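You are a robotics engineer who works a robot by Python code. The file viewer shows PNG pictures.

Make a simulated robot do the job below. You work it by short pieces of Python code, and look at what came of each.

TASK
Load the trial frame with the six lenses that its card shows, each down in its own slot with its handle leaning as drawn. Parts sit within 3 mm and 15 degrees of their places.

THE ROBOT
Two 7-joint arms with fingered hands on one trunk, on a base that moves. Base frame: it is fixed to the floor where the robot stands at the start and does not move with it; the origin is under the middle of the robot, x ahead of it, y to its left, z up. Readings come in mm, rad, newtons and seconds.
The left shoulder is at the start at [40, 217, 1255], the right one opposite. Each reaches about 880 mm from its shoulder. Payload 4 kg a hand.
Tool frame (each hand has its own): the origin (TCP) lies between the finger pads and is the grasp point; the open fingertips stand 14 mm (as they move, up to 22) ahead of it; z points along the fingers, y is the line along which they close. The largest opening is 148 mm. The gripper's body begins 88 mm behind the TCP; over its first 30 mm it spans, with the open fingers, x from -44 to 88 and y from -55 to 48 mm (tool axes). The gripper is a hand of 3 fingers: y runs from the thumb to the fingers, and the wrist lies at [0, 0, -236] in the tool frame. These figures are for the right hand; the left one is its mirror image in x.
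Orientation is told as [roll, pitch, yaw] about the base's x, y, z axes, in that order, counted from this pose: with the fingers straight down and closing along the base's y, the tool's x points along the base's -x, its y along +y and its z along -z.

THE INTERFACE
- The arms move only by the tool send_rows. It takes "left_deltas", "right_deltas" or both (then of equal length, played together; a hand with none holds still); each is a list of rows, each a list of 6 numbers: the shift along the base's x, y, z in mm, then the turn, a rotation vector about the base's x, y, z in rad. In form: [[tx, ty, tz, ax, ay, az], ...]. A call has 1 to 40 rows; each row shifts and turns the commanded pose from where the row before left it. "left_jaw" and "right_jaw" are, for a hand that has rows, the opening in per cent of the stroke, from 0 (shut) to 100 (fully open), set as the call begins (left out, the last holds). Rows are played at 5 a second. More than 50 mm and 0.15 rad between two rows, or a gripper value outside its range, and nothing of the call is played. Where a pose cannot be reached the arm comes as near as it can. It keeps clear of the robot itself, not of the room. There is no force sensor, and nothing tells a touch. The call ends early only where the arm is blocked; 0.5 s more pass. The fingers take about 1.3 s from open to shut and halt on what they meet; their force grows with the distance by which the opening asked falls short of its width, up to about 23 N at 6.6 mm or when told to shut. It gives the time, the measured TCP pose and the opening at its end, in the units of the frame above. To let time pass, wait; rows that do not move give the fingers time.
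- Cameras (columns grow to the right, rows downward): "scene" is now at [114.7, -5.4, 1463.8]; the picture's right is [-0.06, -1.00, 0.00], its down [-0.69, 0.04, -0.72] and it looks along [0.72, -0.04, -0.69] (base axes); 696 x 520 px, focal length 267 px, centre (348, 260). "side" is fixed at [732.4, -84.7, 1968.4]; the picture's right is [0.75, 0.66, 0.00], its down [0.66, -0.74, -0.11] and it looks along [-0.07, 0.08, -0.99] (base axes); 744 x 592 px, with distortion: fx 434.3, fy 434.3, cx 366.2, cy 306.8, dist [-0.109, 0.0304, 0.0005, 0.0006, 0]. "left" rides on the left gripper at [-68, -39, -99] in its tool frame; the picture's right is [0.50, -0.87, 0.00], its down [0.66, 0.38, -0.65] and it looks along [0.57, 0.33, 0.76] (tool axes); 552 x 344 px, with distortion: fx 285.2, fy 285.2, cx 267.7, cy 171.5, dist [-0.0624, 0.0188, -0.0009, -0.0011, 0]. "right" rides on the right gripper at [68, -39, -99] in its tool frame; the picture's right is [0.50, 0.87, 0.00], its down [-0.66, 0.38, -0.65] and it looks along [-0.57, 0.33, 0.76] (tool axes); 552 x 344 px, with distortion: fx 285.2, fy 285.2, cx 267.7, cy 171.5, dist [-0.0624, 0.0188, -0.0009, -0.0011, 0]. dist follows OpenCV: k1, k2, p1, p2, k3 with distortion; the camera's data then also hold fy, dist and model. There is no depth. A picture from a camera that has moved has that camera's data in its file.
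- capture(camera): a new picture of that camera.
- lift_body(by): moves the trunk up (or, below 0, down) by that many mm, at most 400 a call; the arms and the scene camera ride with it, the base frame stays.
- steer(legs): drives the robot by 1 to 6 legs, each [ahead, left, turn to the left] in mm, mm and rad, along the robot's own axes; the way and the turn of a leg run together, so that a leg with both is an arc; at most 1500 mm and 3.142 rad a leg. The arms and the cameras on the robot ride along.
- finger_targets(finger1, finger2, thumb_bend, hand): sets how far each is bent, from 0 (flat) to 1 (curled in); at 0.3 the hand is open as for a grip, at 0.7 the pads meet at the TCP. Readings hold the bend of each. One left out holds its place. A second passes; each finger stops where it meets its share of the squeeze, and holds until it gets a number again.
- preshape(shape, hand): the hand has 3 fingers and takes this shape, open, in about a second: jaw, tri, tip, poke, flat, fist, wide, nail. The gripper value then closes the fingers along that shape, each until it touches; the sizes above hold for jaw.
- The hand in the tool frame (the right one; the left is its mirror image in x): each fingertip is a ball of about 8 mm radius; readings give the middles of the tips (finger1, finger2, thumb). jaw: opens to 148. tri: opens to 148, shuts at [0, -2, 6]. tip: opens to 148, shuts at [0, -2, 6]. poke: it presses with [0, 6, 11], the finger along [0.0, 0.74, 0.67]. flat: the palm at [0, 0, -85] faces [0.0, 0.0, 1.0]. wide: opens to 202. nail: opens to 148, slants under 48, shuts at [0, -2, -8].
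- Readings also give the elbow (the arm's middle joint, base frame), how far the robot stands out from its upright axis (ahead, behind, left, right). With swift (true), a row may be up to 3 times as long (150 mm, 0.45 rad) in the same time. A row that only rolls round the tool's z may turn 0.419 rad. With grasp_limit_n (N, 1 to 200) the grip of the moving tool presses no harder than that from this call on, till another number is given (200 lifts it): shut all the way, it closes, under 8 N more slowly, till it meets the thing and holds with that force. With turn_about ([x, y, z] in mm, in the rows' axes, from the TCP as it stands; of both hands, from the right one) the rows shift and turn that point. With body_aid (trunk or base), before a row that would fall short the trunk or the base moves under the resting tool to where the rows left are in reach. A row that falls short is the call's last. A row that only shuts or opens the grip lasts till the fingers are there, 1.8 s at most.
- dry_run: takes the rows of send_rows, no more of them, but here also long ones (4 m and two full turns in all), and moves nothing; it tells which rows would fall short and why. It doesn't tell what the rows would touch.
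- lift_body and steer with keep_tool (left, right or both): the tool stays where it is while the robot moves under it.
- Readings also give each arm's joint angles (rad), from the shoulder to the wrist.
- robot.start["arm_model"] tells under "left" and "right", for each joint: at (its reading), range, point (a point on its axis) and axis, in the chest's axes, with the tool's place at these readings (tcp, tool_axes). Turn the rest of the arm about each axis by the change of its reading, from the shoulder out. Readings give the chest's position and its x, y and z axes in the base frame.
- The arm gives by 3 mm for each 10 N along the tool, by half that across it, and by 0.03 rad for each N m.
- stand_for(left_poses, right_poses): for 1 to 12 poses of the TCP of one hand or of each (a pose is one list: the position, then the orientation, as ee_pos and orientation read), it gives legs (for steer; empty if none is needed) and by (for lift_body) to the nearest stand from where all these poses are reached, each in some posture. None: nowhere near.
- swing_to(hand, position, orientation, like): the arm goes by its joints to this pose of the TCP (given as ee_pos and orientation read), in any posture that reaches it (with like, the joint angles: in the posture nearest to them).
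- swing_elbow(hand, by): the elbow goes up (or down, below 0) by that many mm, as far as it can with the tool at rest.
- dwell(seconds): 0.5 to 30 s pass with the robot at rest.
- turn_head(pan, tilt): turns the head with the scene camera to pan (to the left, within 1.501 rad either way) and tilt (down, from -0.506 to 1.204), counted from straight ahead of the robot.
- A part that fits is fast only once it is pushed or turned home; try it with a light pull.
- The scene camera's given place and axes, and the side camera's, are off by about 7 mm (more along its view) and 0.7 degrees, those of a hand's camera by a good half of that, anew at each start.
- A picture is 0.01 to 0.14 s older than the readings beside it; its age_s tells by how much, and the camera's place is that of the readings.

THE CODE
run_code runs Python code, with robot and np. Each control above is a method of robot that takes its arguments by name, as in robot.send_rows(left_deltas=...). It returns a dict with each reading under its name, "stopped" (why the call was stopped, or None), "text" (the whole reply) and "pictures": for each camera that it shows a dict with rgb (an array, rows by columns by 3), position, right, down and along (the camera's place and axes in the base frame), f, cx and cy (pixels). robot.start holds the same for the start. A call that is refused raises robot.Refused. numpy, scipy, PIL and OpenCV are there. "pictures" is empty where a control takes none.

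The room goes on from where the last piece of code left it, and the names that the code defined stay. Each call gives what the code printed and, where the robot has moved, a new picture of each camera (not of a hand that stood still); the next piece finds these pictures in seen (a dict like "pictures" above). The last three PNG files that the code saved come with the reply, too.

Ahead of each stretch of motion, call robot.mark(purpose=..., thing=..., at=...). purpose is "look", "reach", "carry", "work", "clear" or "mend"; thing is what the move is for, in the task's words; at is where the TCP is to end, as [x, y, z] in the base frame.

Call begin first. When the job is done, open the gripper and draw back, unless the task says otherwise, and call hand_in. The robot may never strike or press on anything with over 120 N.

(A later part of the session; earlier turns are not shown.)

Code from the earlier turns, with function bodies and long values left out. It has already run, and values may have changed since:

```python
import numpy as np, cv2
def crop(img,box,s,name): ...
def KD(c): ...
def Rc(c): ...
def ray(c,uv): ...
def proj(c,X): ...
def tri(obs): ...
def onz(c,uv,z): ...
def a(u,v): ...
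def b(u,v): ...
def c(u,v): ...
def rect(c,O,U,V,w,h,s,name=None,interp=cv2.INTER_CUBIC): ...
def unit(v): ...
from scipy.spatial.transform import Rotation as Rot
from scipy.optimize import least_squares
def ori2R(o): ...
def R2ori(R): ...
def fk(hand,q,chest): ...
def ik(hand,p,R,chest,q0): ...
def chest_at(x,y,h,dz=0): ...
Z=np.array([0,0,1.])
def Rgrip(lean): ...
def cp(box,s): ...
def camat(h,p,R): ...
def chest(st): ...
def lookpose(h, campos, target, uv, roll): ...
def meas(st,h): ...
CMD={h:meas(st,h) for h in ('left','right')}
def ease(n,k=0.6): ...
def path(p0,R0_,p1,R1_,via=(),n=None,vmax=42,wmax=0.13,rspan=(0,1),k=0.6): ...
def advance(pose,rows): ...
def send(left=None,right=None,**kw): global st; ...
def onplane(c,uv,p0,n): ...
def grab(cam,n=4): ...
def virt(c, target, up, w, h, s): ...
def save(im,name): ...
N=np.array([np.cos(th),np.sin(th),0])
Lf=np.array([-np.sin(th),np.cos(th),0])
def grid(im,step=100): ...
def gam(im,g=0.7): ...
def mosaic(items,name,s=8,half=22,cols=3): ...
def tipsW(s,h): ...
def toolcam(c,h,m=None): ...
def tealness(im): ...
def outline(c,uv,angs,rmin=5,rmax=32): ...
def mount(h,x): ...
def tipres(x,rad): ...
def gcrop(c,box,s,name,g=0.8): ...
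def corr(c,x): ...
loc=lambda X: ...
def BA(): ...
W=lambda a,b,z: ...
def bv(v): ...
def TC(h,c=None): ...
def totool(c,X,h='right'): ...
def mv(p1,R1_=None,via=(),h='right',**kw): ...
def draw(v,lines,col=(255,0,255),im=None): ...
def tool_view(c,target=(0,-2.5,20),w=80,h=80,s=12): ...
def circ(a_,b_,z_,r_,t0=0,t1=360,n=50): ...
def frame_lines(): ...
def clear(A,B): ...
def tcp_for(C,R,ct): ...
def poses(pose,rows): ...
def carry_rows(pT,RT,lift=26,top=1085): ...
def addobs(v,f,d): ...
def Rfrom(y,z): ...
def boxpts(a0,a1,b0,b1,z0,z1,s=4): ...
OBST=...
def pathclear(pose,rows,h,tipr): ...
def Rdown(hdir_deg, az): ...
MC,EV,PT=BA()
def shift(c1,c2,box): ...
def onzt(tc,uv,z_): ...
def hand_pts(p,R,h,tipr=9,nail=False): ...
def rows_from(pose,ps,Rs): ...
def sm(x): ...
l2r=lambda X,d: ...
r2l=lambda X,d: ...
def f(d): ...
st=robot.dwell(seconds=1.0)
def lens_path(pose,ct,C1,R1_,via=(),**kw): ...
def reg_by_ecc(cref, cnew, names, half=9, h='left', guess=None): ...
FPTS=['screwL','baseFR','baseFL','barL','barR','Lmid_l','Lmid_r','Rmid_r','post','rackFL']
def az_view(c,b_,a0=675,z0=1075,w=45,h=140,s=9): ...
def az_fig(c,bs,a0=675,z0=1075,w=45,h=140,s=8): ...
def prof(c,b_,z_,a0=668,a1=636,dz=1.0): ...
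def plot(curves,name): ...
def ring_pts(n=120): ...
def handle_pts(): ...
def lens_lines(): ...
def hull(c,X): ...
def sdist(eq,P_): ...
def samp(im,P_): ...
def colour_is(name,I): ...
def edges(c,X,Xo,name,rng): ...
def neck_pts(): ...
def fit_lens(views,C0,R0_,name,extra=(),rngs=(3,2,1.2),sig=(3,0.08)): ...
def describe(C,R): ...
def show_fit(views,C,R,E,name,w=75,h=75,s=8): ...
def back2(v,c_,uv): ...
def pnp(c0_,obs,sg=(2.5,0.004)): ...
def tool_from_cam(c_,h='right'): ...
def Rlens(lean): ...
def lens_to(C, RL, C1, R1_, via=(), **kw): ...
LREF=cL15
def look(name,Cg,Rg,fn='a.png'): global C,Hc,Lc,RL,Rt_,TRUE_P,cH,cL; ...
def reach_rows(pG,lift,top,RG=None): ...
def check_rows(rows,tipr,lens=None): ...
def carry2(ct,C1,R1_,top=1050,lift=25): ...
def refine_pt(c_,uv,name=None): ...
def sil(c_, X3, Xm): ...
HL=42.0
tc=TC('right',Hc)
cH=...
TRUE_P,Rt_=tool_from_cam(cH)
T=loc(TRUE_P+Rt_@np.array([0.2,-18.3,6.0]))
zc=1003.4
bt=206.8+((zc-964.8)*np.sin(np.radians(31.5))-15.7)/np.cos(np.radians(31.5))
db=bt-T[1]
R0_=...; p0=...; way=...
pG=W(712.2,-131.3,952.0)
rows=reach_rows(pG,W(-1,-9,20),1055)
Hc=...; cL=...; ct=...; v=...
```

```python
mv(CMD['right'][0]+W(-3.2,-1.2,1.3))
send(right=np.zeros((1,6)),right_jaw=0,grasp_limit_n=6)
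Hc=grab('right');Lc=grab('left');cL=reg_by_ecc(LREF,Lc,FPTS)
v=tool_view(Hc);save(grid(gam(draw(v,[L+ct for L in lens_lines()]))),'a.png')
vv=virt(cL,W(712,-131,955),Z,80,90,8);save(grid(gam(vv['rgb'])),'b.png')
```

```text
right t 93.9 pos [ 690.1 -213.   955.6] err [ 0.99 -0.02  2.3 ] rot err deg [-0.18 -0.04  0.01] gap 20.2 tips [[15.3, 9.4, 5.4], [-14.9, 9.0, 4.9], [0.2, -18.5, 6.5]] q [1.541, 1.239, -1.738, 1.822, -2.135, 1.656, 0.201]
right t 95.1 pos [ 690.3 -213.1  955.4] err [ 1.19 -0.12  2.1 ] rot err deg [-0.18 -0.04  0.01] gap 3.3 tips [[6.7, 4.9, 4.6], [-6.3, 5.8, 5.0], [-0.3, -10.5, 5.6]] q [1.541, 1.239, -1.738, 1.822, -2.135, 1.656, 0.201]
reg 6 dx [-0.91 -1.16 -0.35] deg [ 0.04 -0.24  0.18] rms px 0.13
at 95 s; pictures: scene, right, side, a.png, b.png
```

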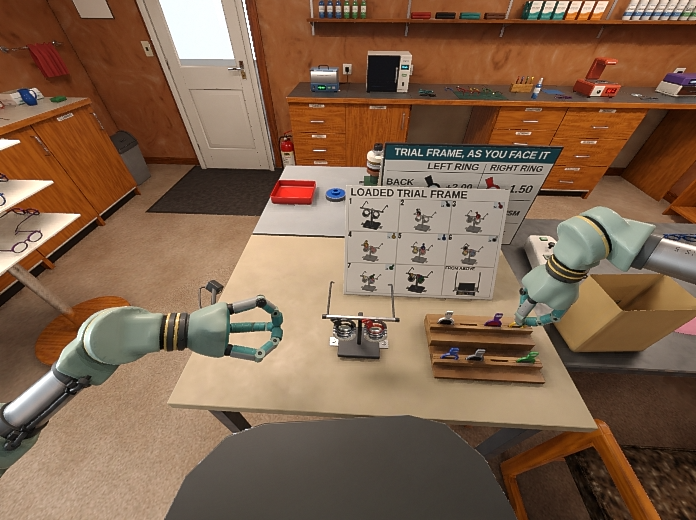

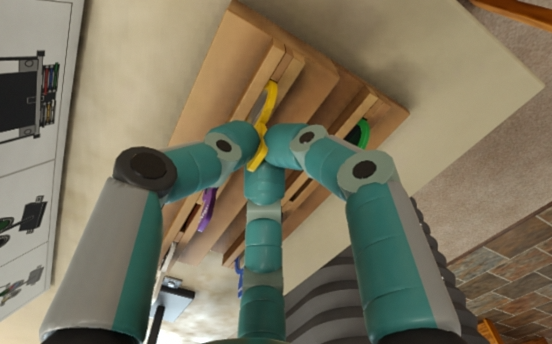

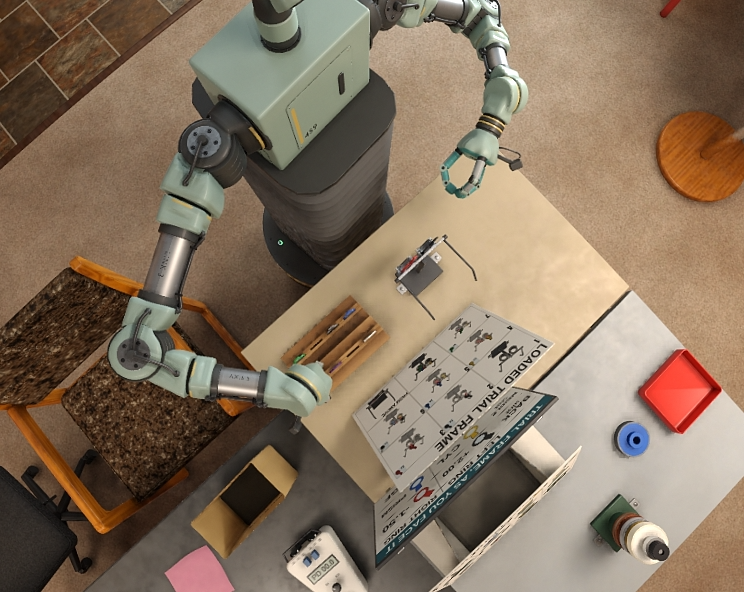

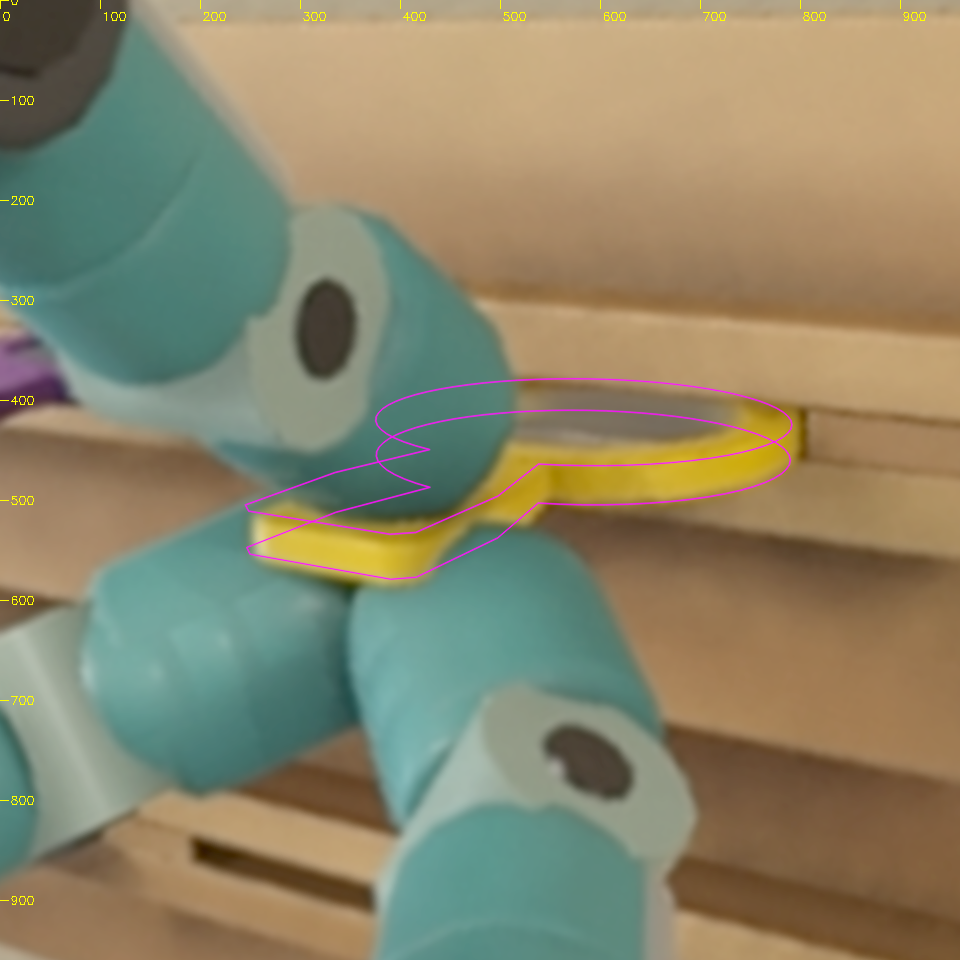

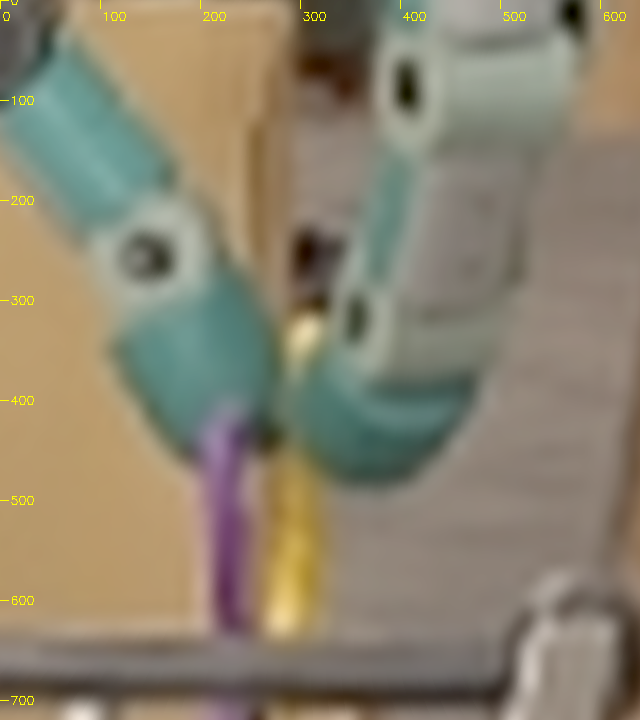

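```python
ct=np.array([0.3,-2.0,39.0]);OFF=W(1.8,-2.3,2.5)
rows=carry2(ct,W(647.3,272,994)-OFF,Rlens(0),top=1056)
print([loc(p+R@ct).round().tolist() for p,R in poses(CMD['right'],rows)])
if check_rows(rows,9):
    robot.mark(purpose="carry",thing="the yellow CYL lens to the left ring's middle slot",at=advance(CMD['right'],rows)[0].round().tolist())
    send(right=rows)
    look('yellow',None,None)
    save(az_fig(cL,[293,272,251],z0=1050,h=105),'a.png')
    v=tool_view(Hc,target=(0,-2.5,40),w=110,h=80,s=10);save(grid(gam(draw(v,[L+ct for L in lens_lines()]))),'b.png')
```

```text
[[711.0, -133.0, 919.0], [711.0, -133.0, 928.0], [711.0, -133.0, 939.0], [711.0, -133.0, 950.0], [711.0, -133.0, 964.0], [711.0, -131.0, 981.0], [710.0, -126.0, 1002.0], [707.0, -111.0, 1020.0], [704.0, -88.0, 1033.0], [699.0, -60.0, 1041.0], [694.0, -30.0, 1046.0], [689.0, 2.0, 1049.0], [684.0, 35.0, 1050.0], [678.0, 68.0, 1051.0], [673.0, 101.0, 1051.0], [668.0, 133.0, 1051.0], [663.0, 163.0, 1049.0], [658.0, 192.0, 1047.0], [654.0, 218.0, 1043.0], [650.0, 241.0, 1038.0], [648.0, 260.0, 1029.0], [646.0, 271.0, 1016.0], [646.0, 274.0, 1002.0], [645.0, 274.0, 992.0]]
24 room [-4, -1, 10, 20, 34, 52, 72, 90, 103, 111, 116, 120, 122, 115, 96, 85, 82, 80, 76, 71, 62, 49, 36, 25]
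left 68
every row is in reach
right t 101.2 pos [ 670.6  197.4 1032.5] err [-0.16 -1.55  2.  ] rot err deg [-0.11  0.07  0.01] gap 3.7 tips [[6.5, 5.3, 5.0], [-6.3, 5.8, 5.0], [-0.3, -10.5, 5.6]] q [1.595, 0.3, -1.546, 1.948, -2.173, 1.941, 1.124]
reg 6 dx [-1.83 -0.34  0.13] deg [-0.05 -0.24  0.07] rms px 0.12
at 101 s; pictures: scene, right, side, a.png, b.png
```

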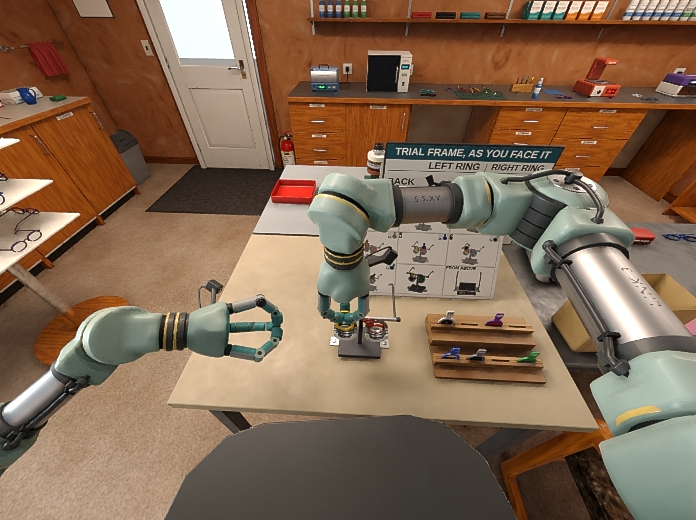

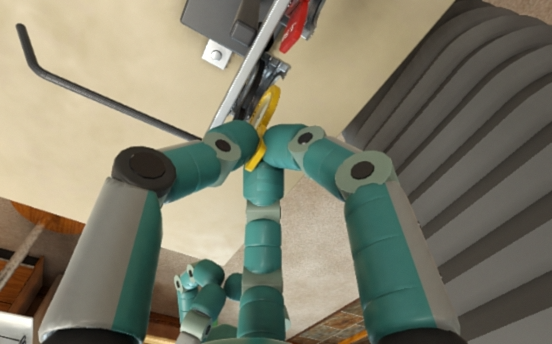

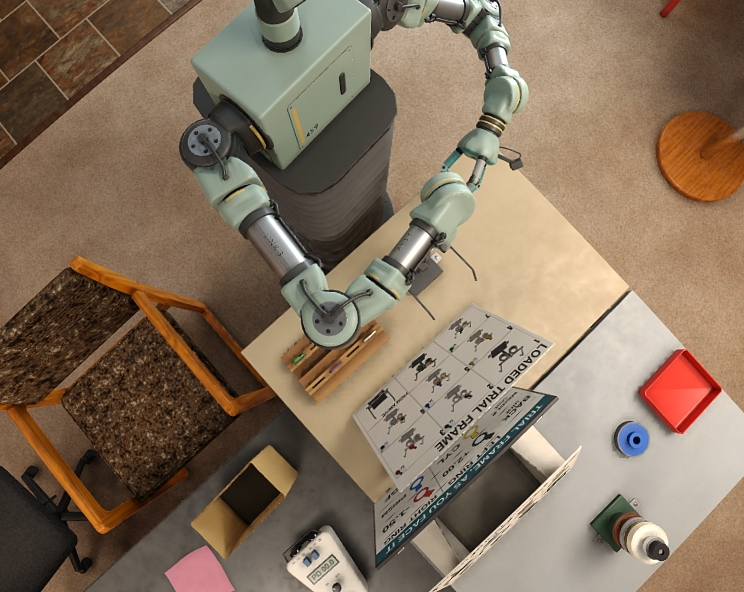

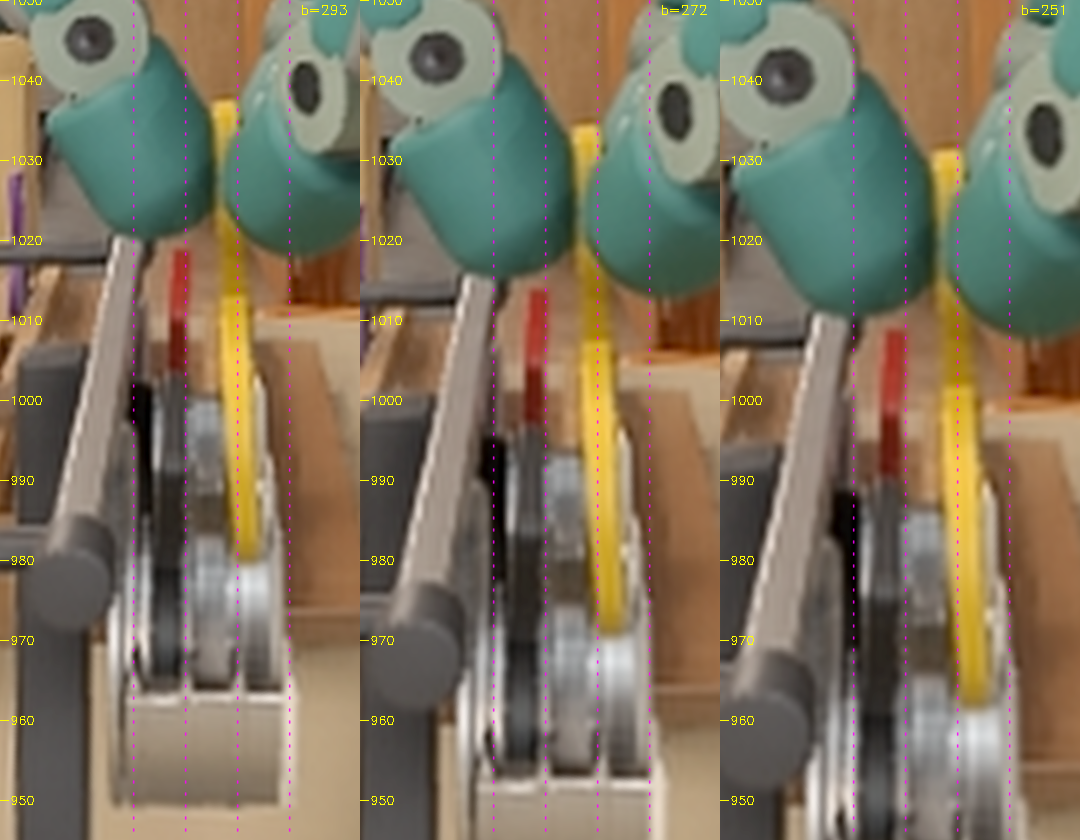

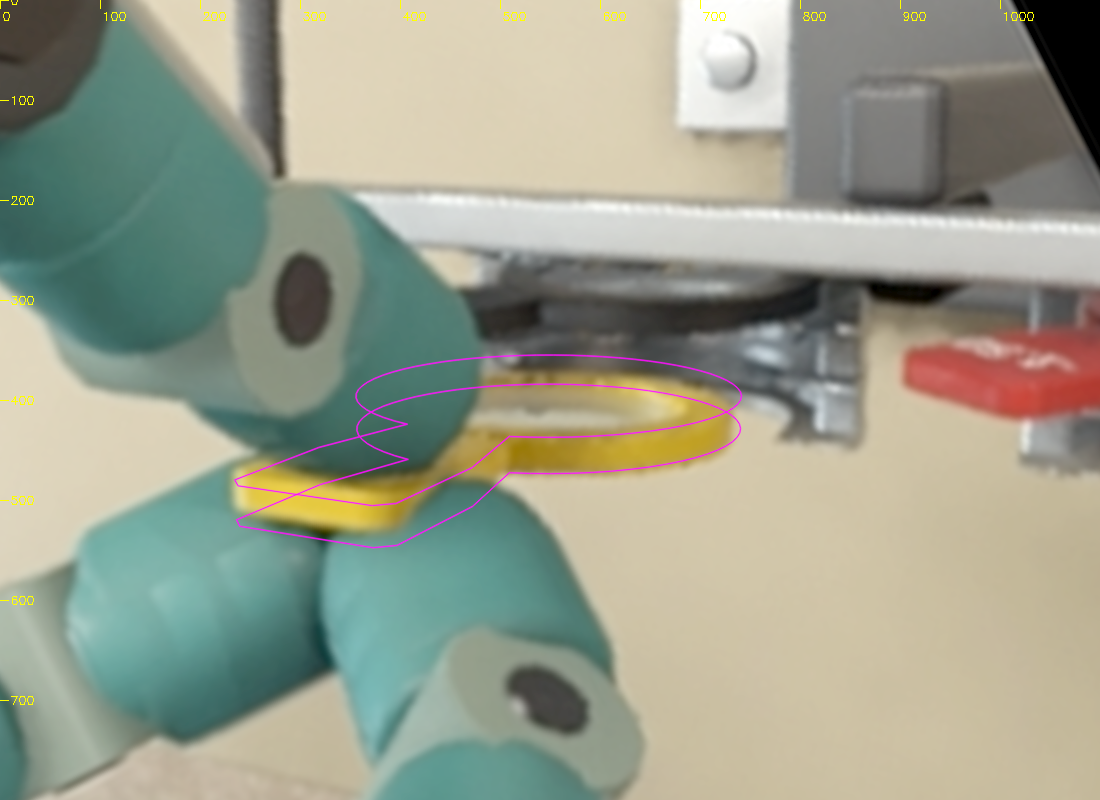

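```python
tc=TC('right',Hc)
def pnp2(obs,thumb=None):
    # frame points, plus the thumb's lowest outline point as the left camera sees it (fixes the height)
    c0_=corr(Hc,MC['right']);tt=np.array(st['right_fingertips'][2])*[0,1,0]+[0,0,5.6]
    def f(x):
        cc=corr(c0_,x);res=[np.concatenate([proj(cc,X)-uv for X,uv in obs])/0.5,x[:3]/2.5,x[3:]/0.004]
        if thumb is not None:
            p,R=tool_from_cam(cc);d=unit(thumb-cL['position']);w=p+R@tt-cL['position']
            res.append([((w-d*(w@d))[2]/np.sqrt(1-d[2]**2)-10.0)/0.5])
        return np.concatenate(res)
    s=least_squares(f,np.zeros(6),loss='soft_l1');print('pnp dx',s.x[:3],np.degrees(s.x[3:]),s.fun.round(1));return corr(c0_,s.x)
cH=pnp2([(PT[k],back2(v,tc,uv)) for k,uv in dict(screwL=(730,60),post=(893,140)).items()]+[(W(642.05,250.6,965.3),back2(v,tc,(838,421))),(W(648.55,250.6,965.3),back2(v,tc,(838,374))),(W(642.3,228,965.3),back2(v,tc,(1045,443)))])
TRUE_P,Rt_=tool_from_cam(cH);print('true TCP - cmd',loc(TRUE_P-CMD['right'][0]))
hend_obs=back2(v,tc,(308,504))
C,RL,E=fit_lens([cL,cH],W(644.6,272,992),Rot.from_rotvec(Lf*0.055).as_matrix()@Rlens(0),'yellow',extra=[lambda T:(proj(cH,T([0,0,-HL]))-hend_obs)/0.5,sil(cL,W(643.5,272,970.8),ring_pts()),sil(cL,W(646.9,272,1034.3),handle_pts())])
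describe(C,RL);print('in tool',Rt_.T@(C-TRUE_P),np.degrees(Rot.from_matrix(Rt_.T@RL).as_rotvec()))
show_fit([cL,cH],C,RL,E,'a.png')
```

```text
pnp dx [-0.14 -3.36  0.31] [-0.07  0.01 -0.1 ] [ 0.6 -0.3  1.  -0.2 -0.6  2.8 -4.3 -0.1  0.3 -0.6 -0.1 -1.3  0.1 -0.3  0.  -0.4]
true TCP - cmd [ 1.28 -2.17 -1.26]
edges [50, 2, 45, 3] rms 0.59
lens centre [645.42 272.59 991.53] lean(left+) -2.0 normal.b deg 1.22 normal.z deg -3.63
in tool [-0.15 -0.69 37.71] [-3.58 -2.03 -1.24]
at 101 s; pictures: a.png
```

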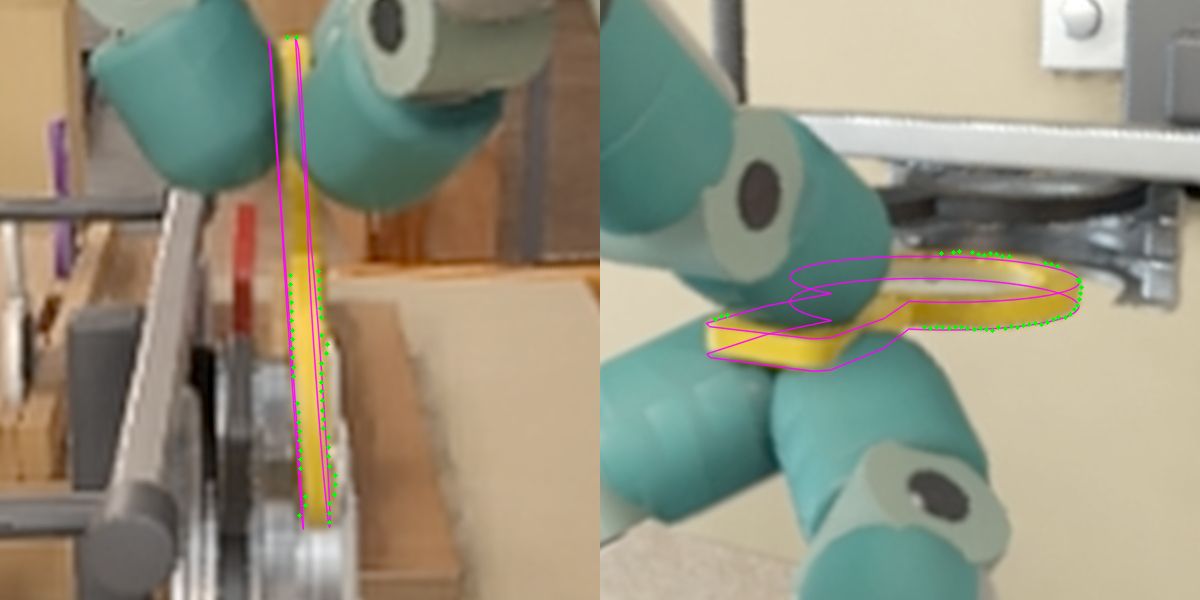

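```python
def fit2(name,C0,R0_,hend,bot,top,rngs=(2.5,1.5,1.2)):
    # lens pose from both cameras; the right camera may slide along the slot's normal and along its view
    x=np.zeros(8);RP_,HP_,NP_=ring_pts(),handle_pts(),neck_pts();dv=unit(C0-cH['position'])
    T=lambda x,X:C0+x[:3]+np.array(X,float)@(R0_@Rot.from_rotvec(x[3:6]).as_matrix()).T
    def cam(x): d=dict(cH);d['position']=cH['position']+N*x[6]+dv*x[7];return d
    ub,ut=proj(cL,bot)[None],proj(cL,top)[None]
    def f(x,E):
        cs=[cL,cam(x)]
        res=[sdist(hull(cs[i],T(x,Xm))[1],e)/0.6 for i,Xm,e in E if len(e)]+[x[:3]/3,x[3:6]/0.08,x[6:]/2.0]
        res+=[(proj(cs[1],T(x,[0,0,-HL]))-hend)/0.4,sdist(hull(cL,T(x,RP_))[1],ub)/0.2,sdist(hull(cL,T(x,HP_))[1],ut)/0.2]
        for P3 in(bot,top):
            n_=(R0_@Rot.from_rotvec(x[3:6]).as_matrix())[:,1];res.append([(P3-C0-x[:3])@n_/0.08])
        return np.concatenate(res)
    x=least_squares(lambda x:f(x,[]),x,x_scale=[1,1,1,.03,.03,.03,1,1]).x
    for rng in rngs:
        cs=[cL,cam(x)];E=[(i,Xm,edges(cs[i],T(x,Xm),T(x,NP_),name,rng)) for i in(0,1) for Xm in(RP_,HP_)]
        s=least_squares(lambda x:f(x,E),x,loss='soft_l1',x_scale=[1,1,1,.03,.03,.03,1,1]);x=s.x
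    C=C0+x[:3];R=R0_@Rot.from_rotvec(x[3:6]).as_matrix();cs=[cL,cam(x)]
    print('edges',[len(e) for _,_,e in E],'slide',x[6:]);describe(C,R)
    show_fit(cs,C,R,[(cs[i],m_,e) for i,m_,e in E],'a.png')
    return C,R,tool_from_cam(cs[1])[0]
C,RL,TRUE_P=fit2('yellow',W(644.6,272.5,991.5),Rot.from_rotvec(Lf*0.055).as_matrix()@Rlens(-1),hend_obs,W(643.55,272,970.8),W(646.85,272,1034.3))
print(Rt_.T@(C-TRUE_P))
```

```text
edges [53, 6, 47, 6] slide [-1.34 -3.86]
lens centre [644.68 272.11 991.53] lean(left+) -1.4 normal.b deg -0.45 normal.z deg -2.98
[-1.36 -0.38 41.05]
at 101 s; pictures: a.png
```

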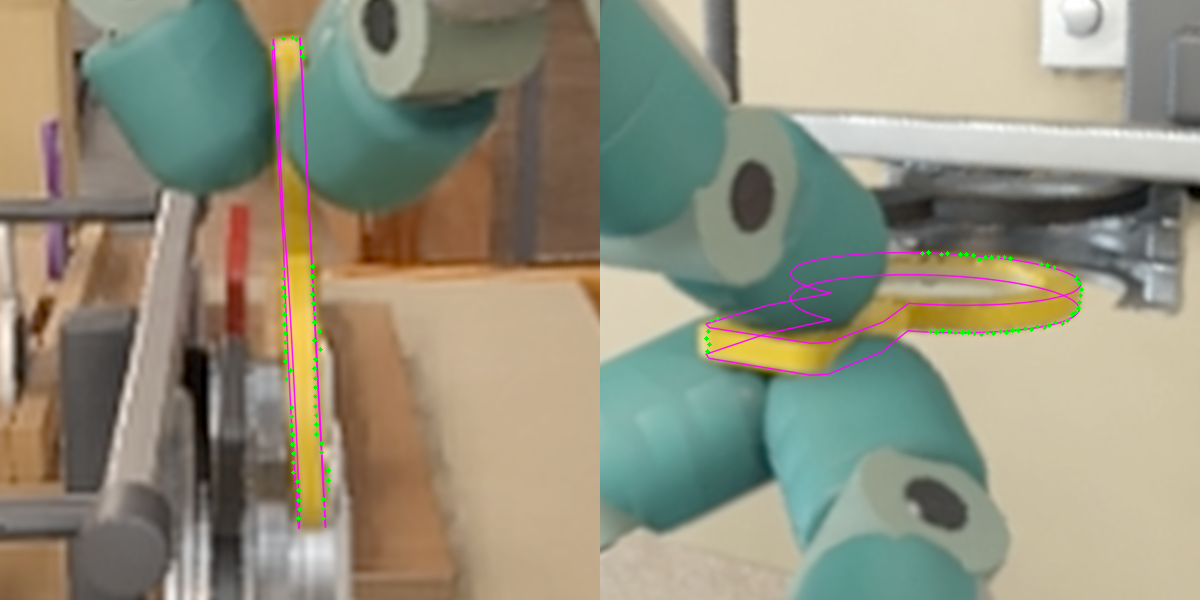

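```python
rows=lens_to(C,RL,W(648.6,272.0,969.3),Rlens(0),via=[W(648.6,272,991),W(648.6,272,987),W(648.6,272,980)],vmax=5,rspan=(0,0.35))
robot.mark(purpose="carry",thing="the yellow CYL lens into the left ring's middle slot",at=advance(CMD['right'],rows)[0].round().tolist())
send(right=rows)
look('yellow',None,None)
save(az_fig(cL,[293,272,251],z0=1030,h=95),'a.png')
v=tool_view(Hc,target=(0,-2.5,40),w=110,h=80,s=10);save(grid(gam(v['rgb'])),'b.png')
```

```text
right t 103.2 pos [ 673.6  199.9 1009.8] err [0.96 0.28 1.58] rot err deg [-0.3   0.08 -0.26] gap 3.7 tips [[6.5, 5.3, 5.0], [-6.3, 5.8, 5.0], [-0.3, -10.5, 5.6]] q [1.578, 0.279, -1.6, 1.963, -2.246, 1.925, 1.164]
reg 5 dx [-1.91 -0.15 -0.13] deg [-0.06 -0.27  0.02] rms px 0.09
at 103 s; pictures: scene, right, side, a.png, b.png
```

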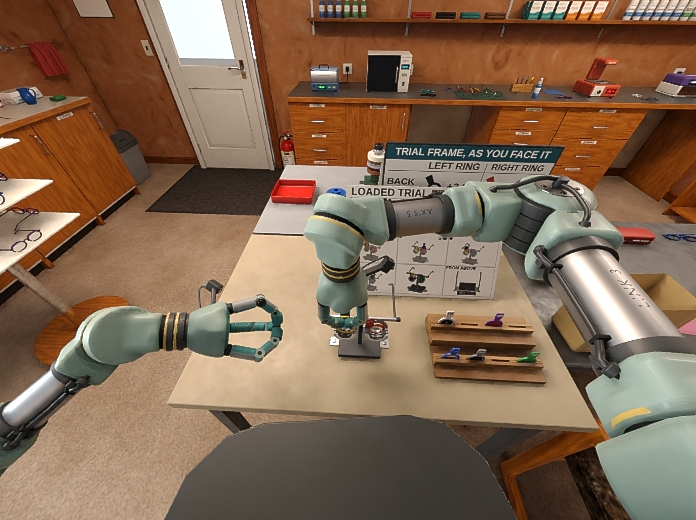

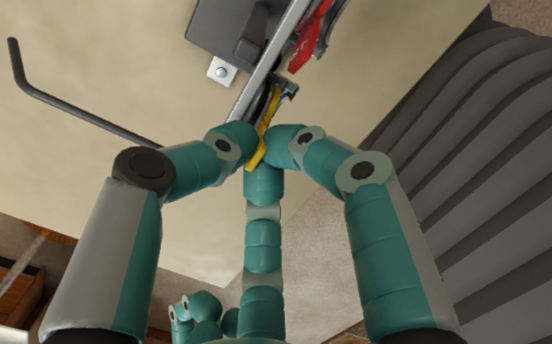

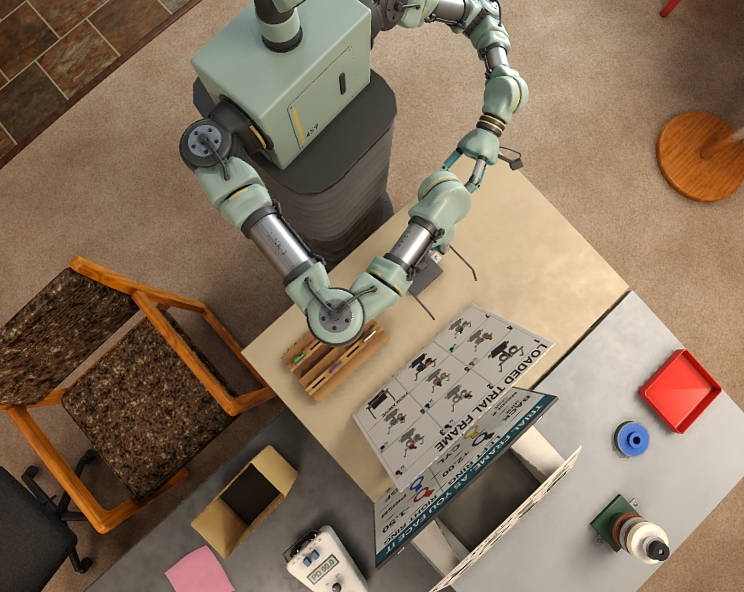

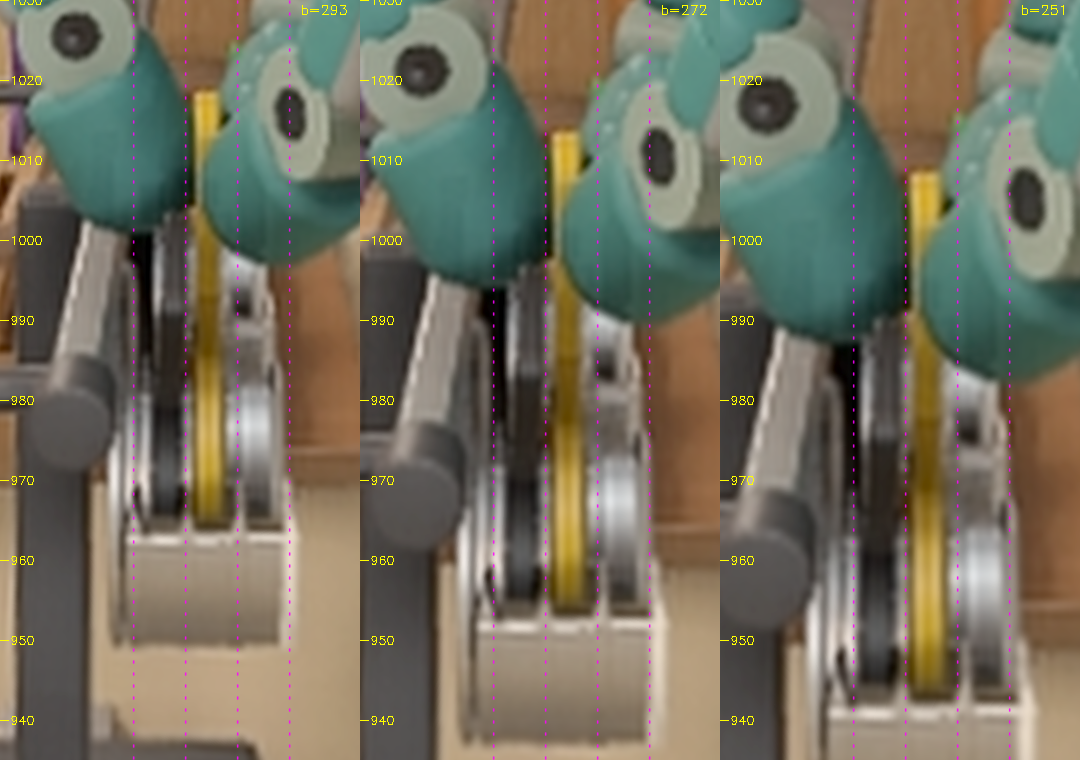

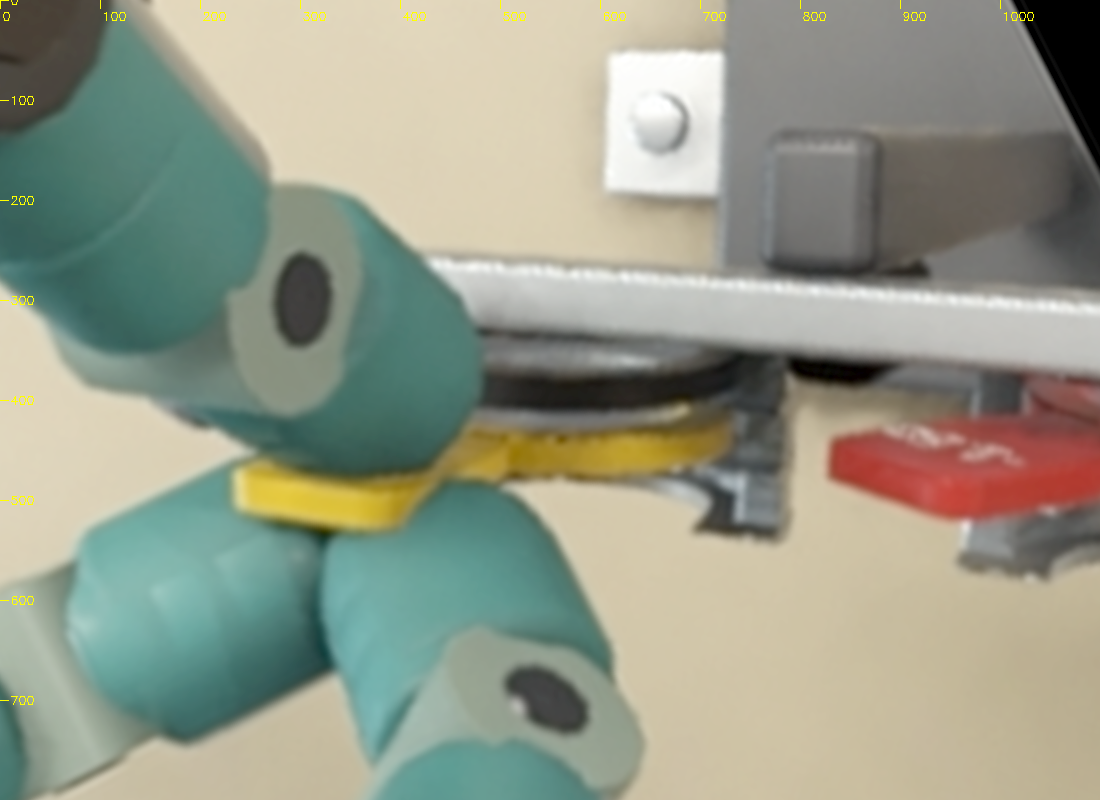

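```python
robot.mark(purpose="clear",thing="the yellow CYL lens",at=CMD['right'][0].round().tolist())
send(right=np.zeros((1,6)),right_jaw=9)
look('yellow',None,None)
save(az_fig(cL,[293,272,251],z0=1030,h=95),'a.png')
v=tool_view(Hc,target=(0,-2.5,40),w=110,h=80,s=10);save(grid(gam(v['rgb'])),'b.png')
```

```text
right t 104.3 pos [ 673.7  200.1 1009.5] err [1.06 0.48 1.28] rot err deg [-0.24  0.07 -0.09] gap 15.2 tips [[12.1, 6.9, 5.8], [-13.0, 6.6, 5.9], [0.5, -14.8, 5.7]] q [1.578, 0.279, -1.6, 1.963, -2.246, 1.925, 1.164]
reg 5 dx [-1.96 -0.2  -0.07] deg [-0.05 -0.27  0.02] rms px 0.08
at 104 s; pictures: scene, right, side, a.png, b.png
```

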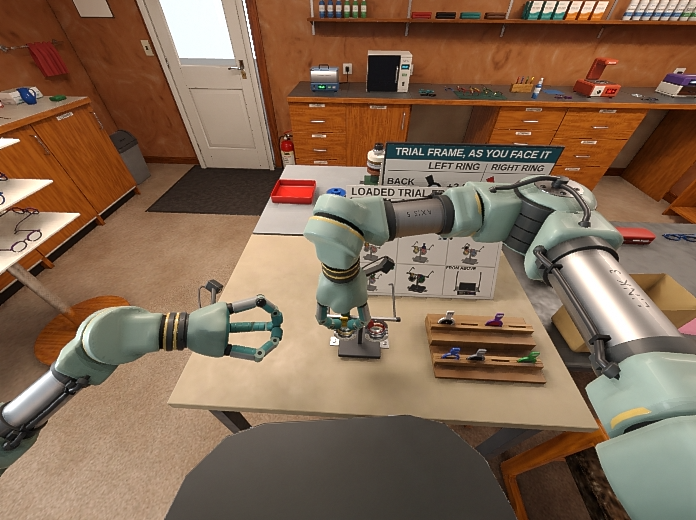

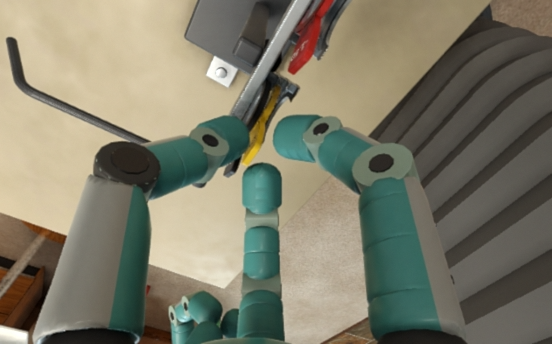

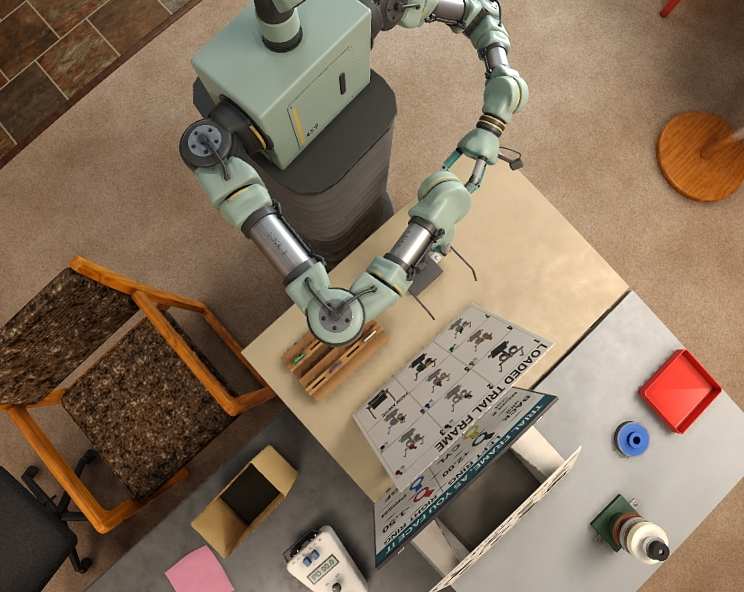

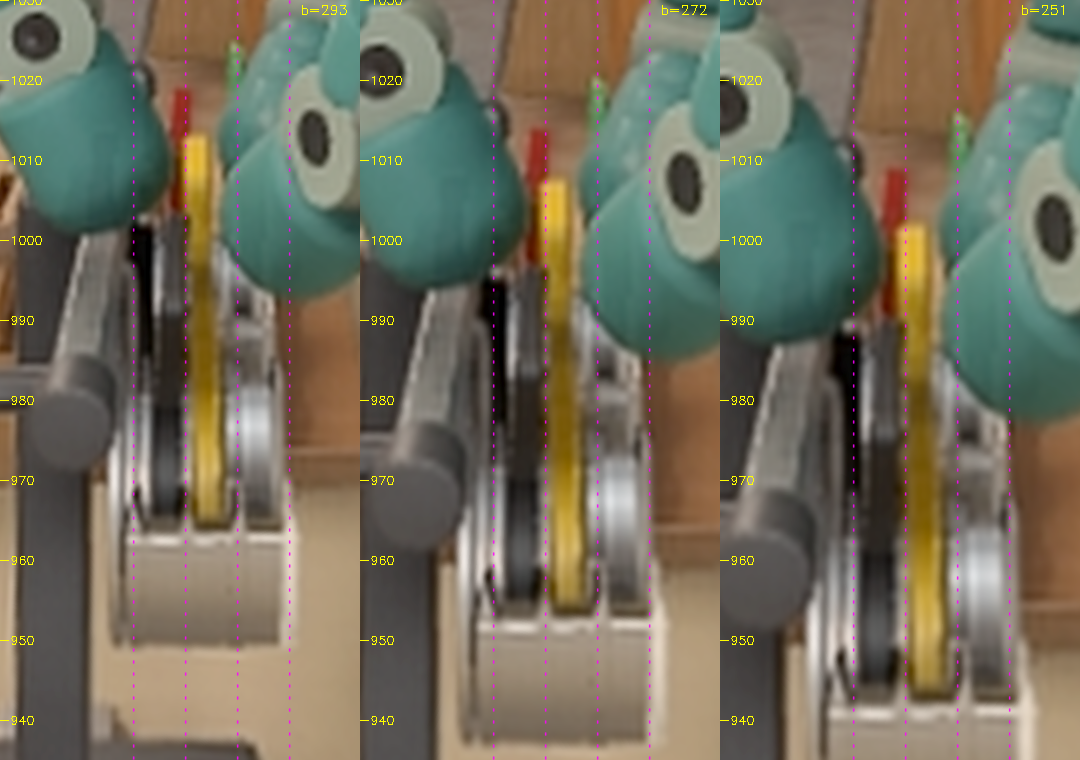

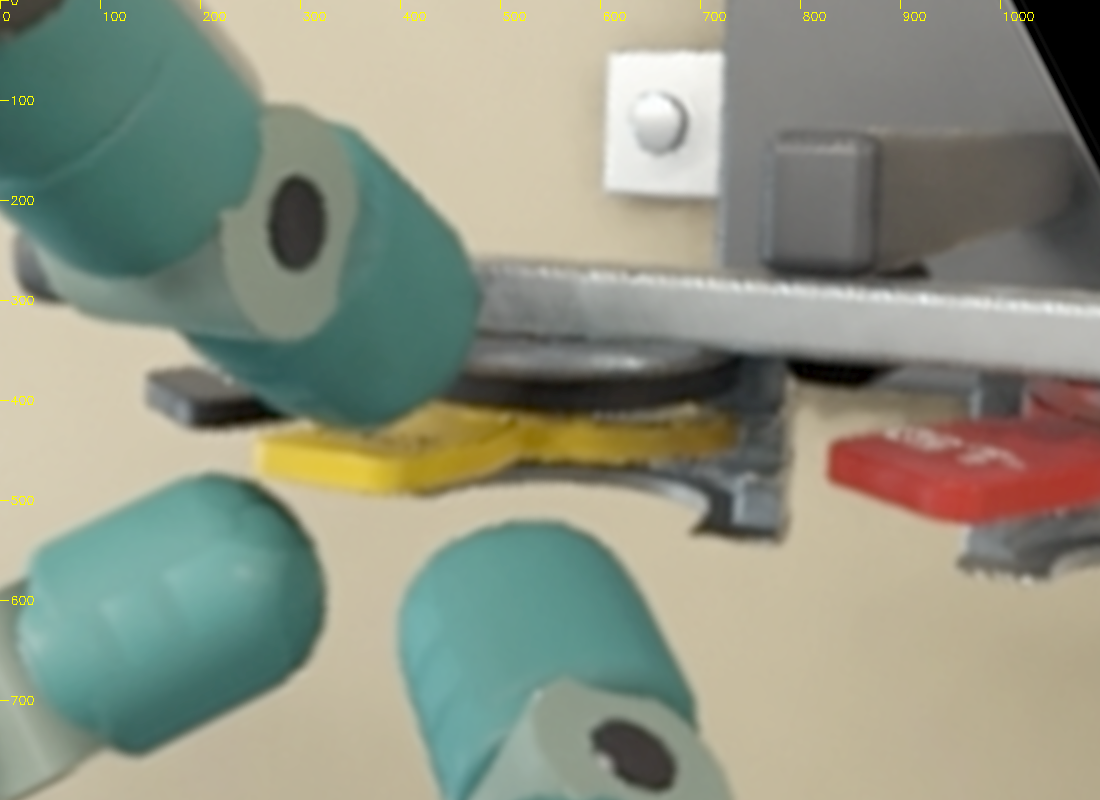

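```python
OBST=np.vstack([OBST,boxpts(646,657,190,305,966,1007)])
pG=W(634.2,35.9,927.6)
rows=reach_rows(pG,W(0,0,24),1062)
if check_rows(rows,18.5):
    robot.mark(purpose="reach",thing="the blue PRISM lens",at=pG.round().tolist())
    send(right=rows,right_jaw=14)
    Hc=grab('right');Lc=grab('left');Sc=grab('scene')
    ct=np.array([0,-2.8,38.7])
    v=tool_view(Hc);save(grid(gam(draw(v,[L+ct for L in lens_lines()]))),'a.png')
    cL=reg_by_ecc(LREF,Lc,FPTS)
    vv=virt(cL,W(639,35,931),Z,80,90,8);save(np.hstack([grid(gam(vv['rgb'])),az_fig(cL,[293,228],z0=1030,h=90)]),'b.png')
```

```text
14 room [2, 14, 26, 33, 35, 38, 54, 74, 54, 27, 10, 4, 3, 3]
left 59
every row is in reach
right t 108.3 pos [634.1 -38.8 930.2] err [-0.03 -1.69  2.6 ] rot err deg [-0.28  0.09 -0.22] gap 22.4 tips [[16.9, 9.5, 6.2], [-15.8, 9.8, 6.0], [0.6, -20.0, 6.2]] q [1.415, 0.983, -1.696, 2.227, -2.325, 1.712, 0.855]
reg 6 dx [-1.54 -1.2  -0.05] deg [ 0.   -0.11  0.1 ] rms px 0.14
at 108 s; pictures: scene, right, side, a.png, b.png
```

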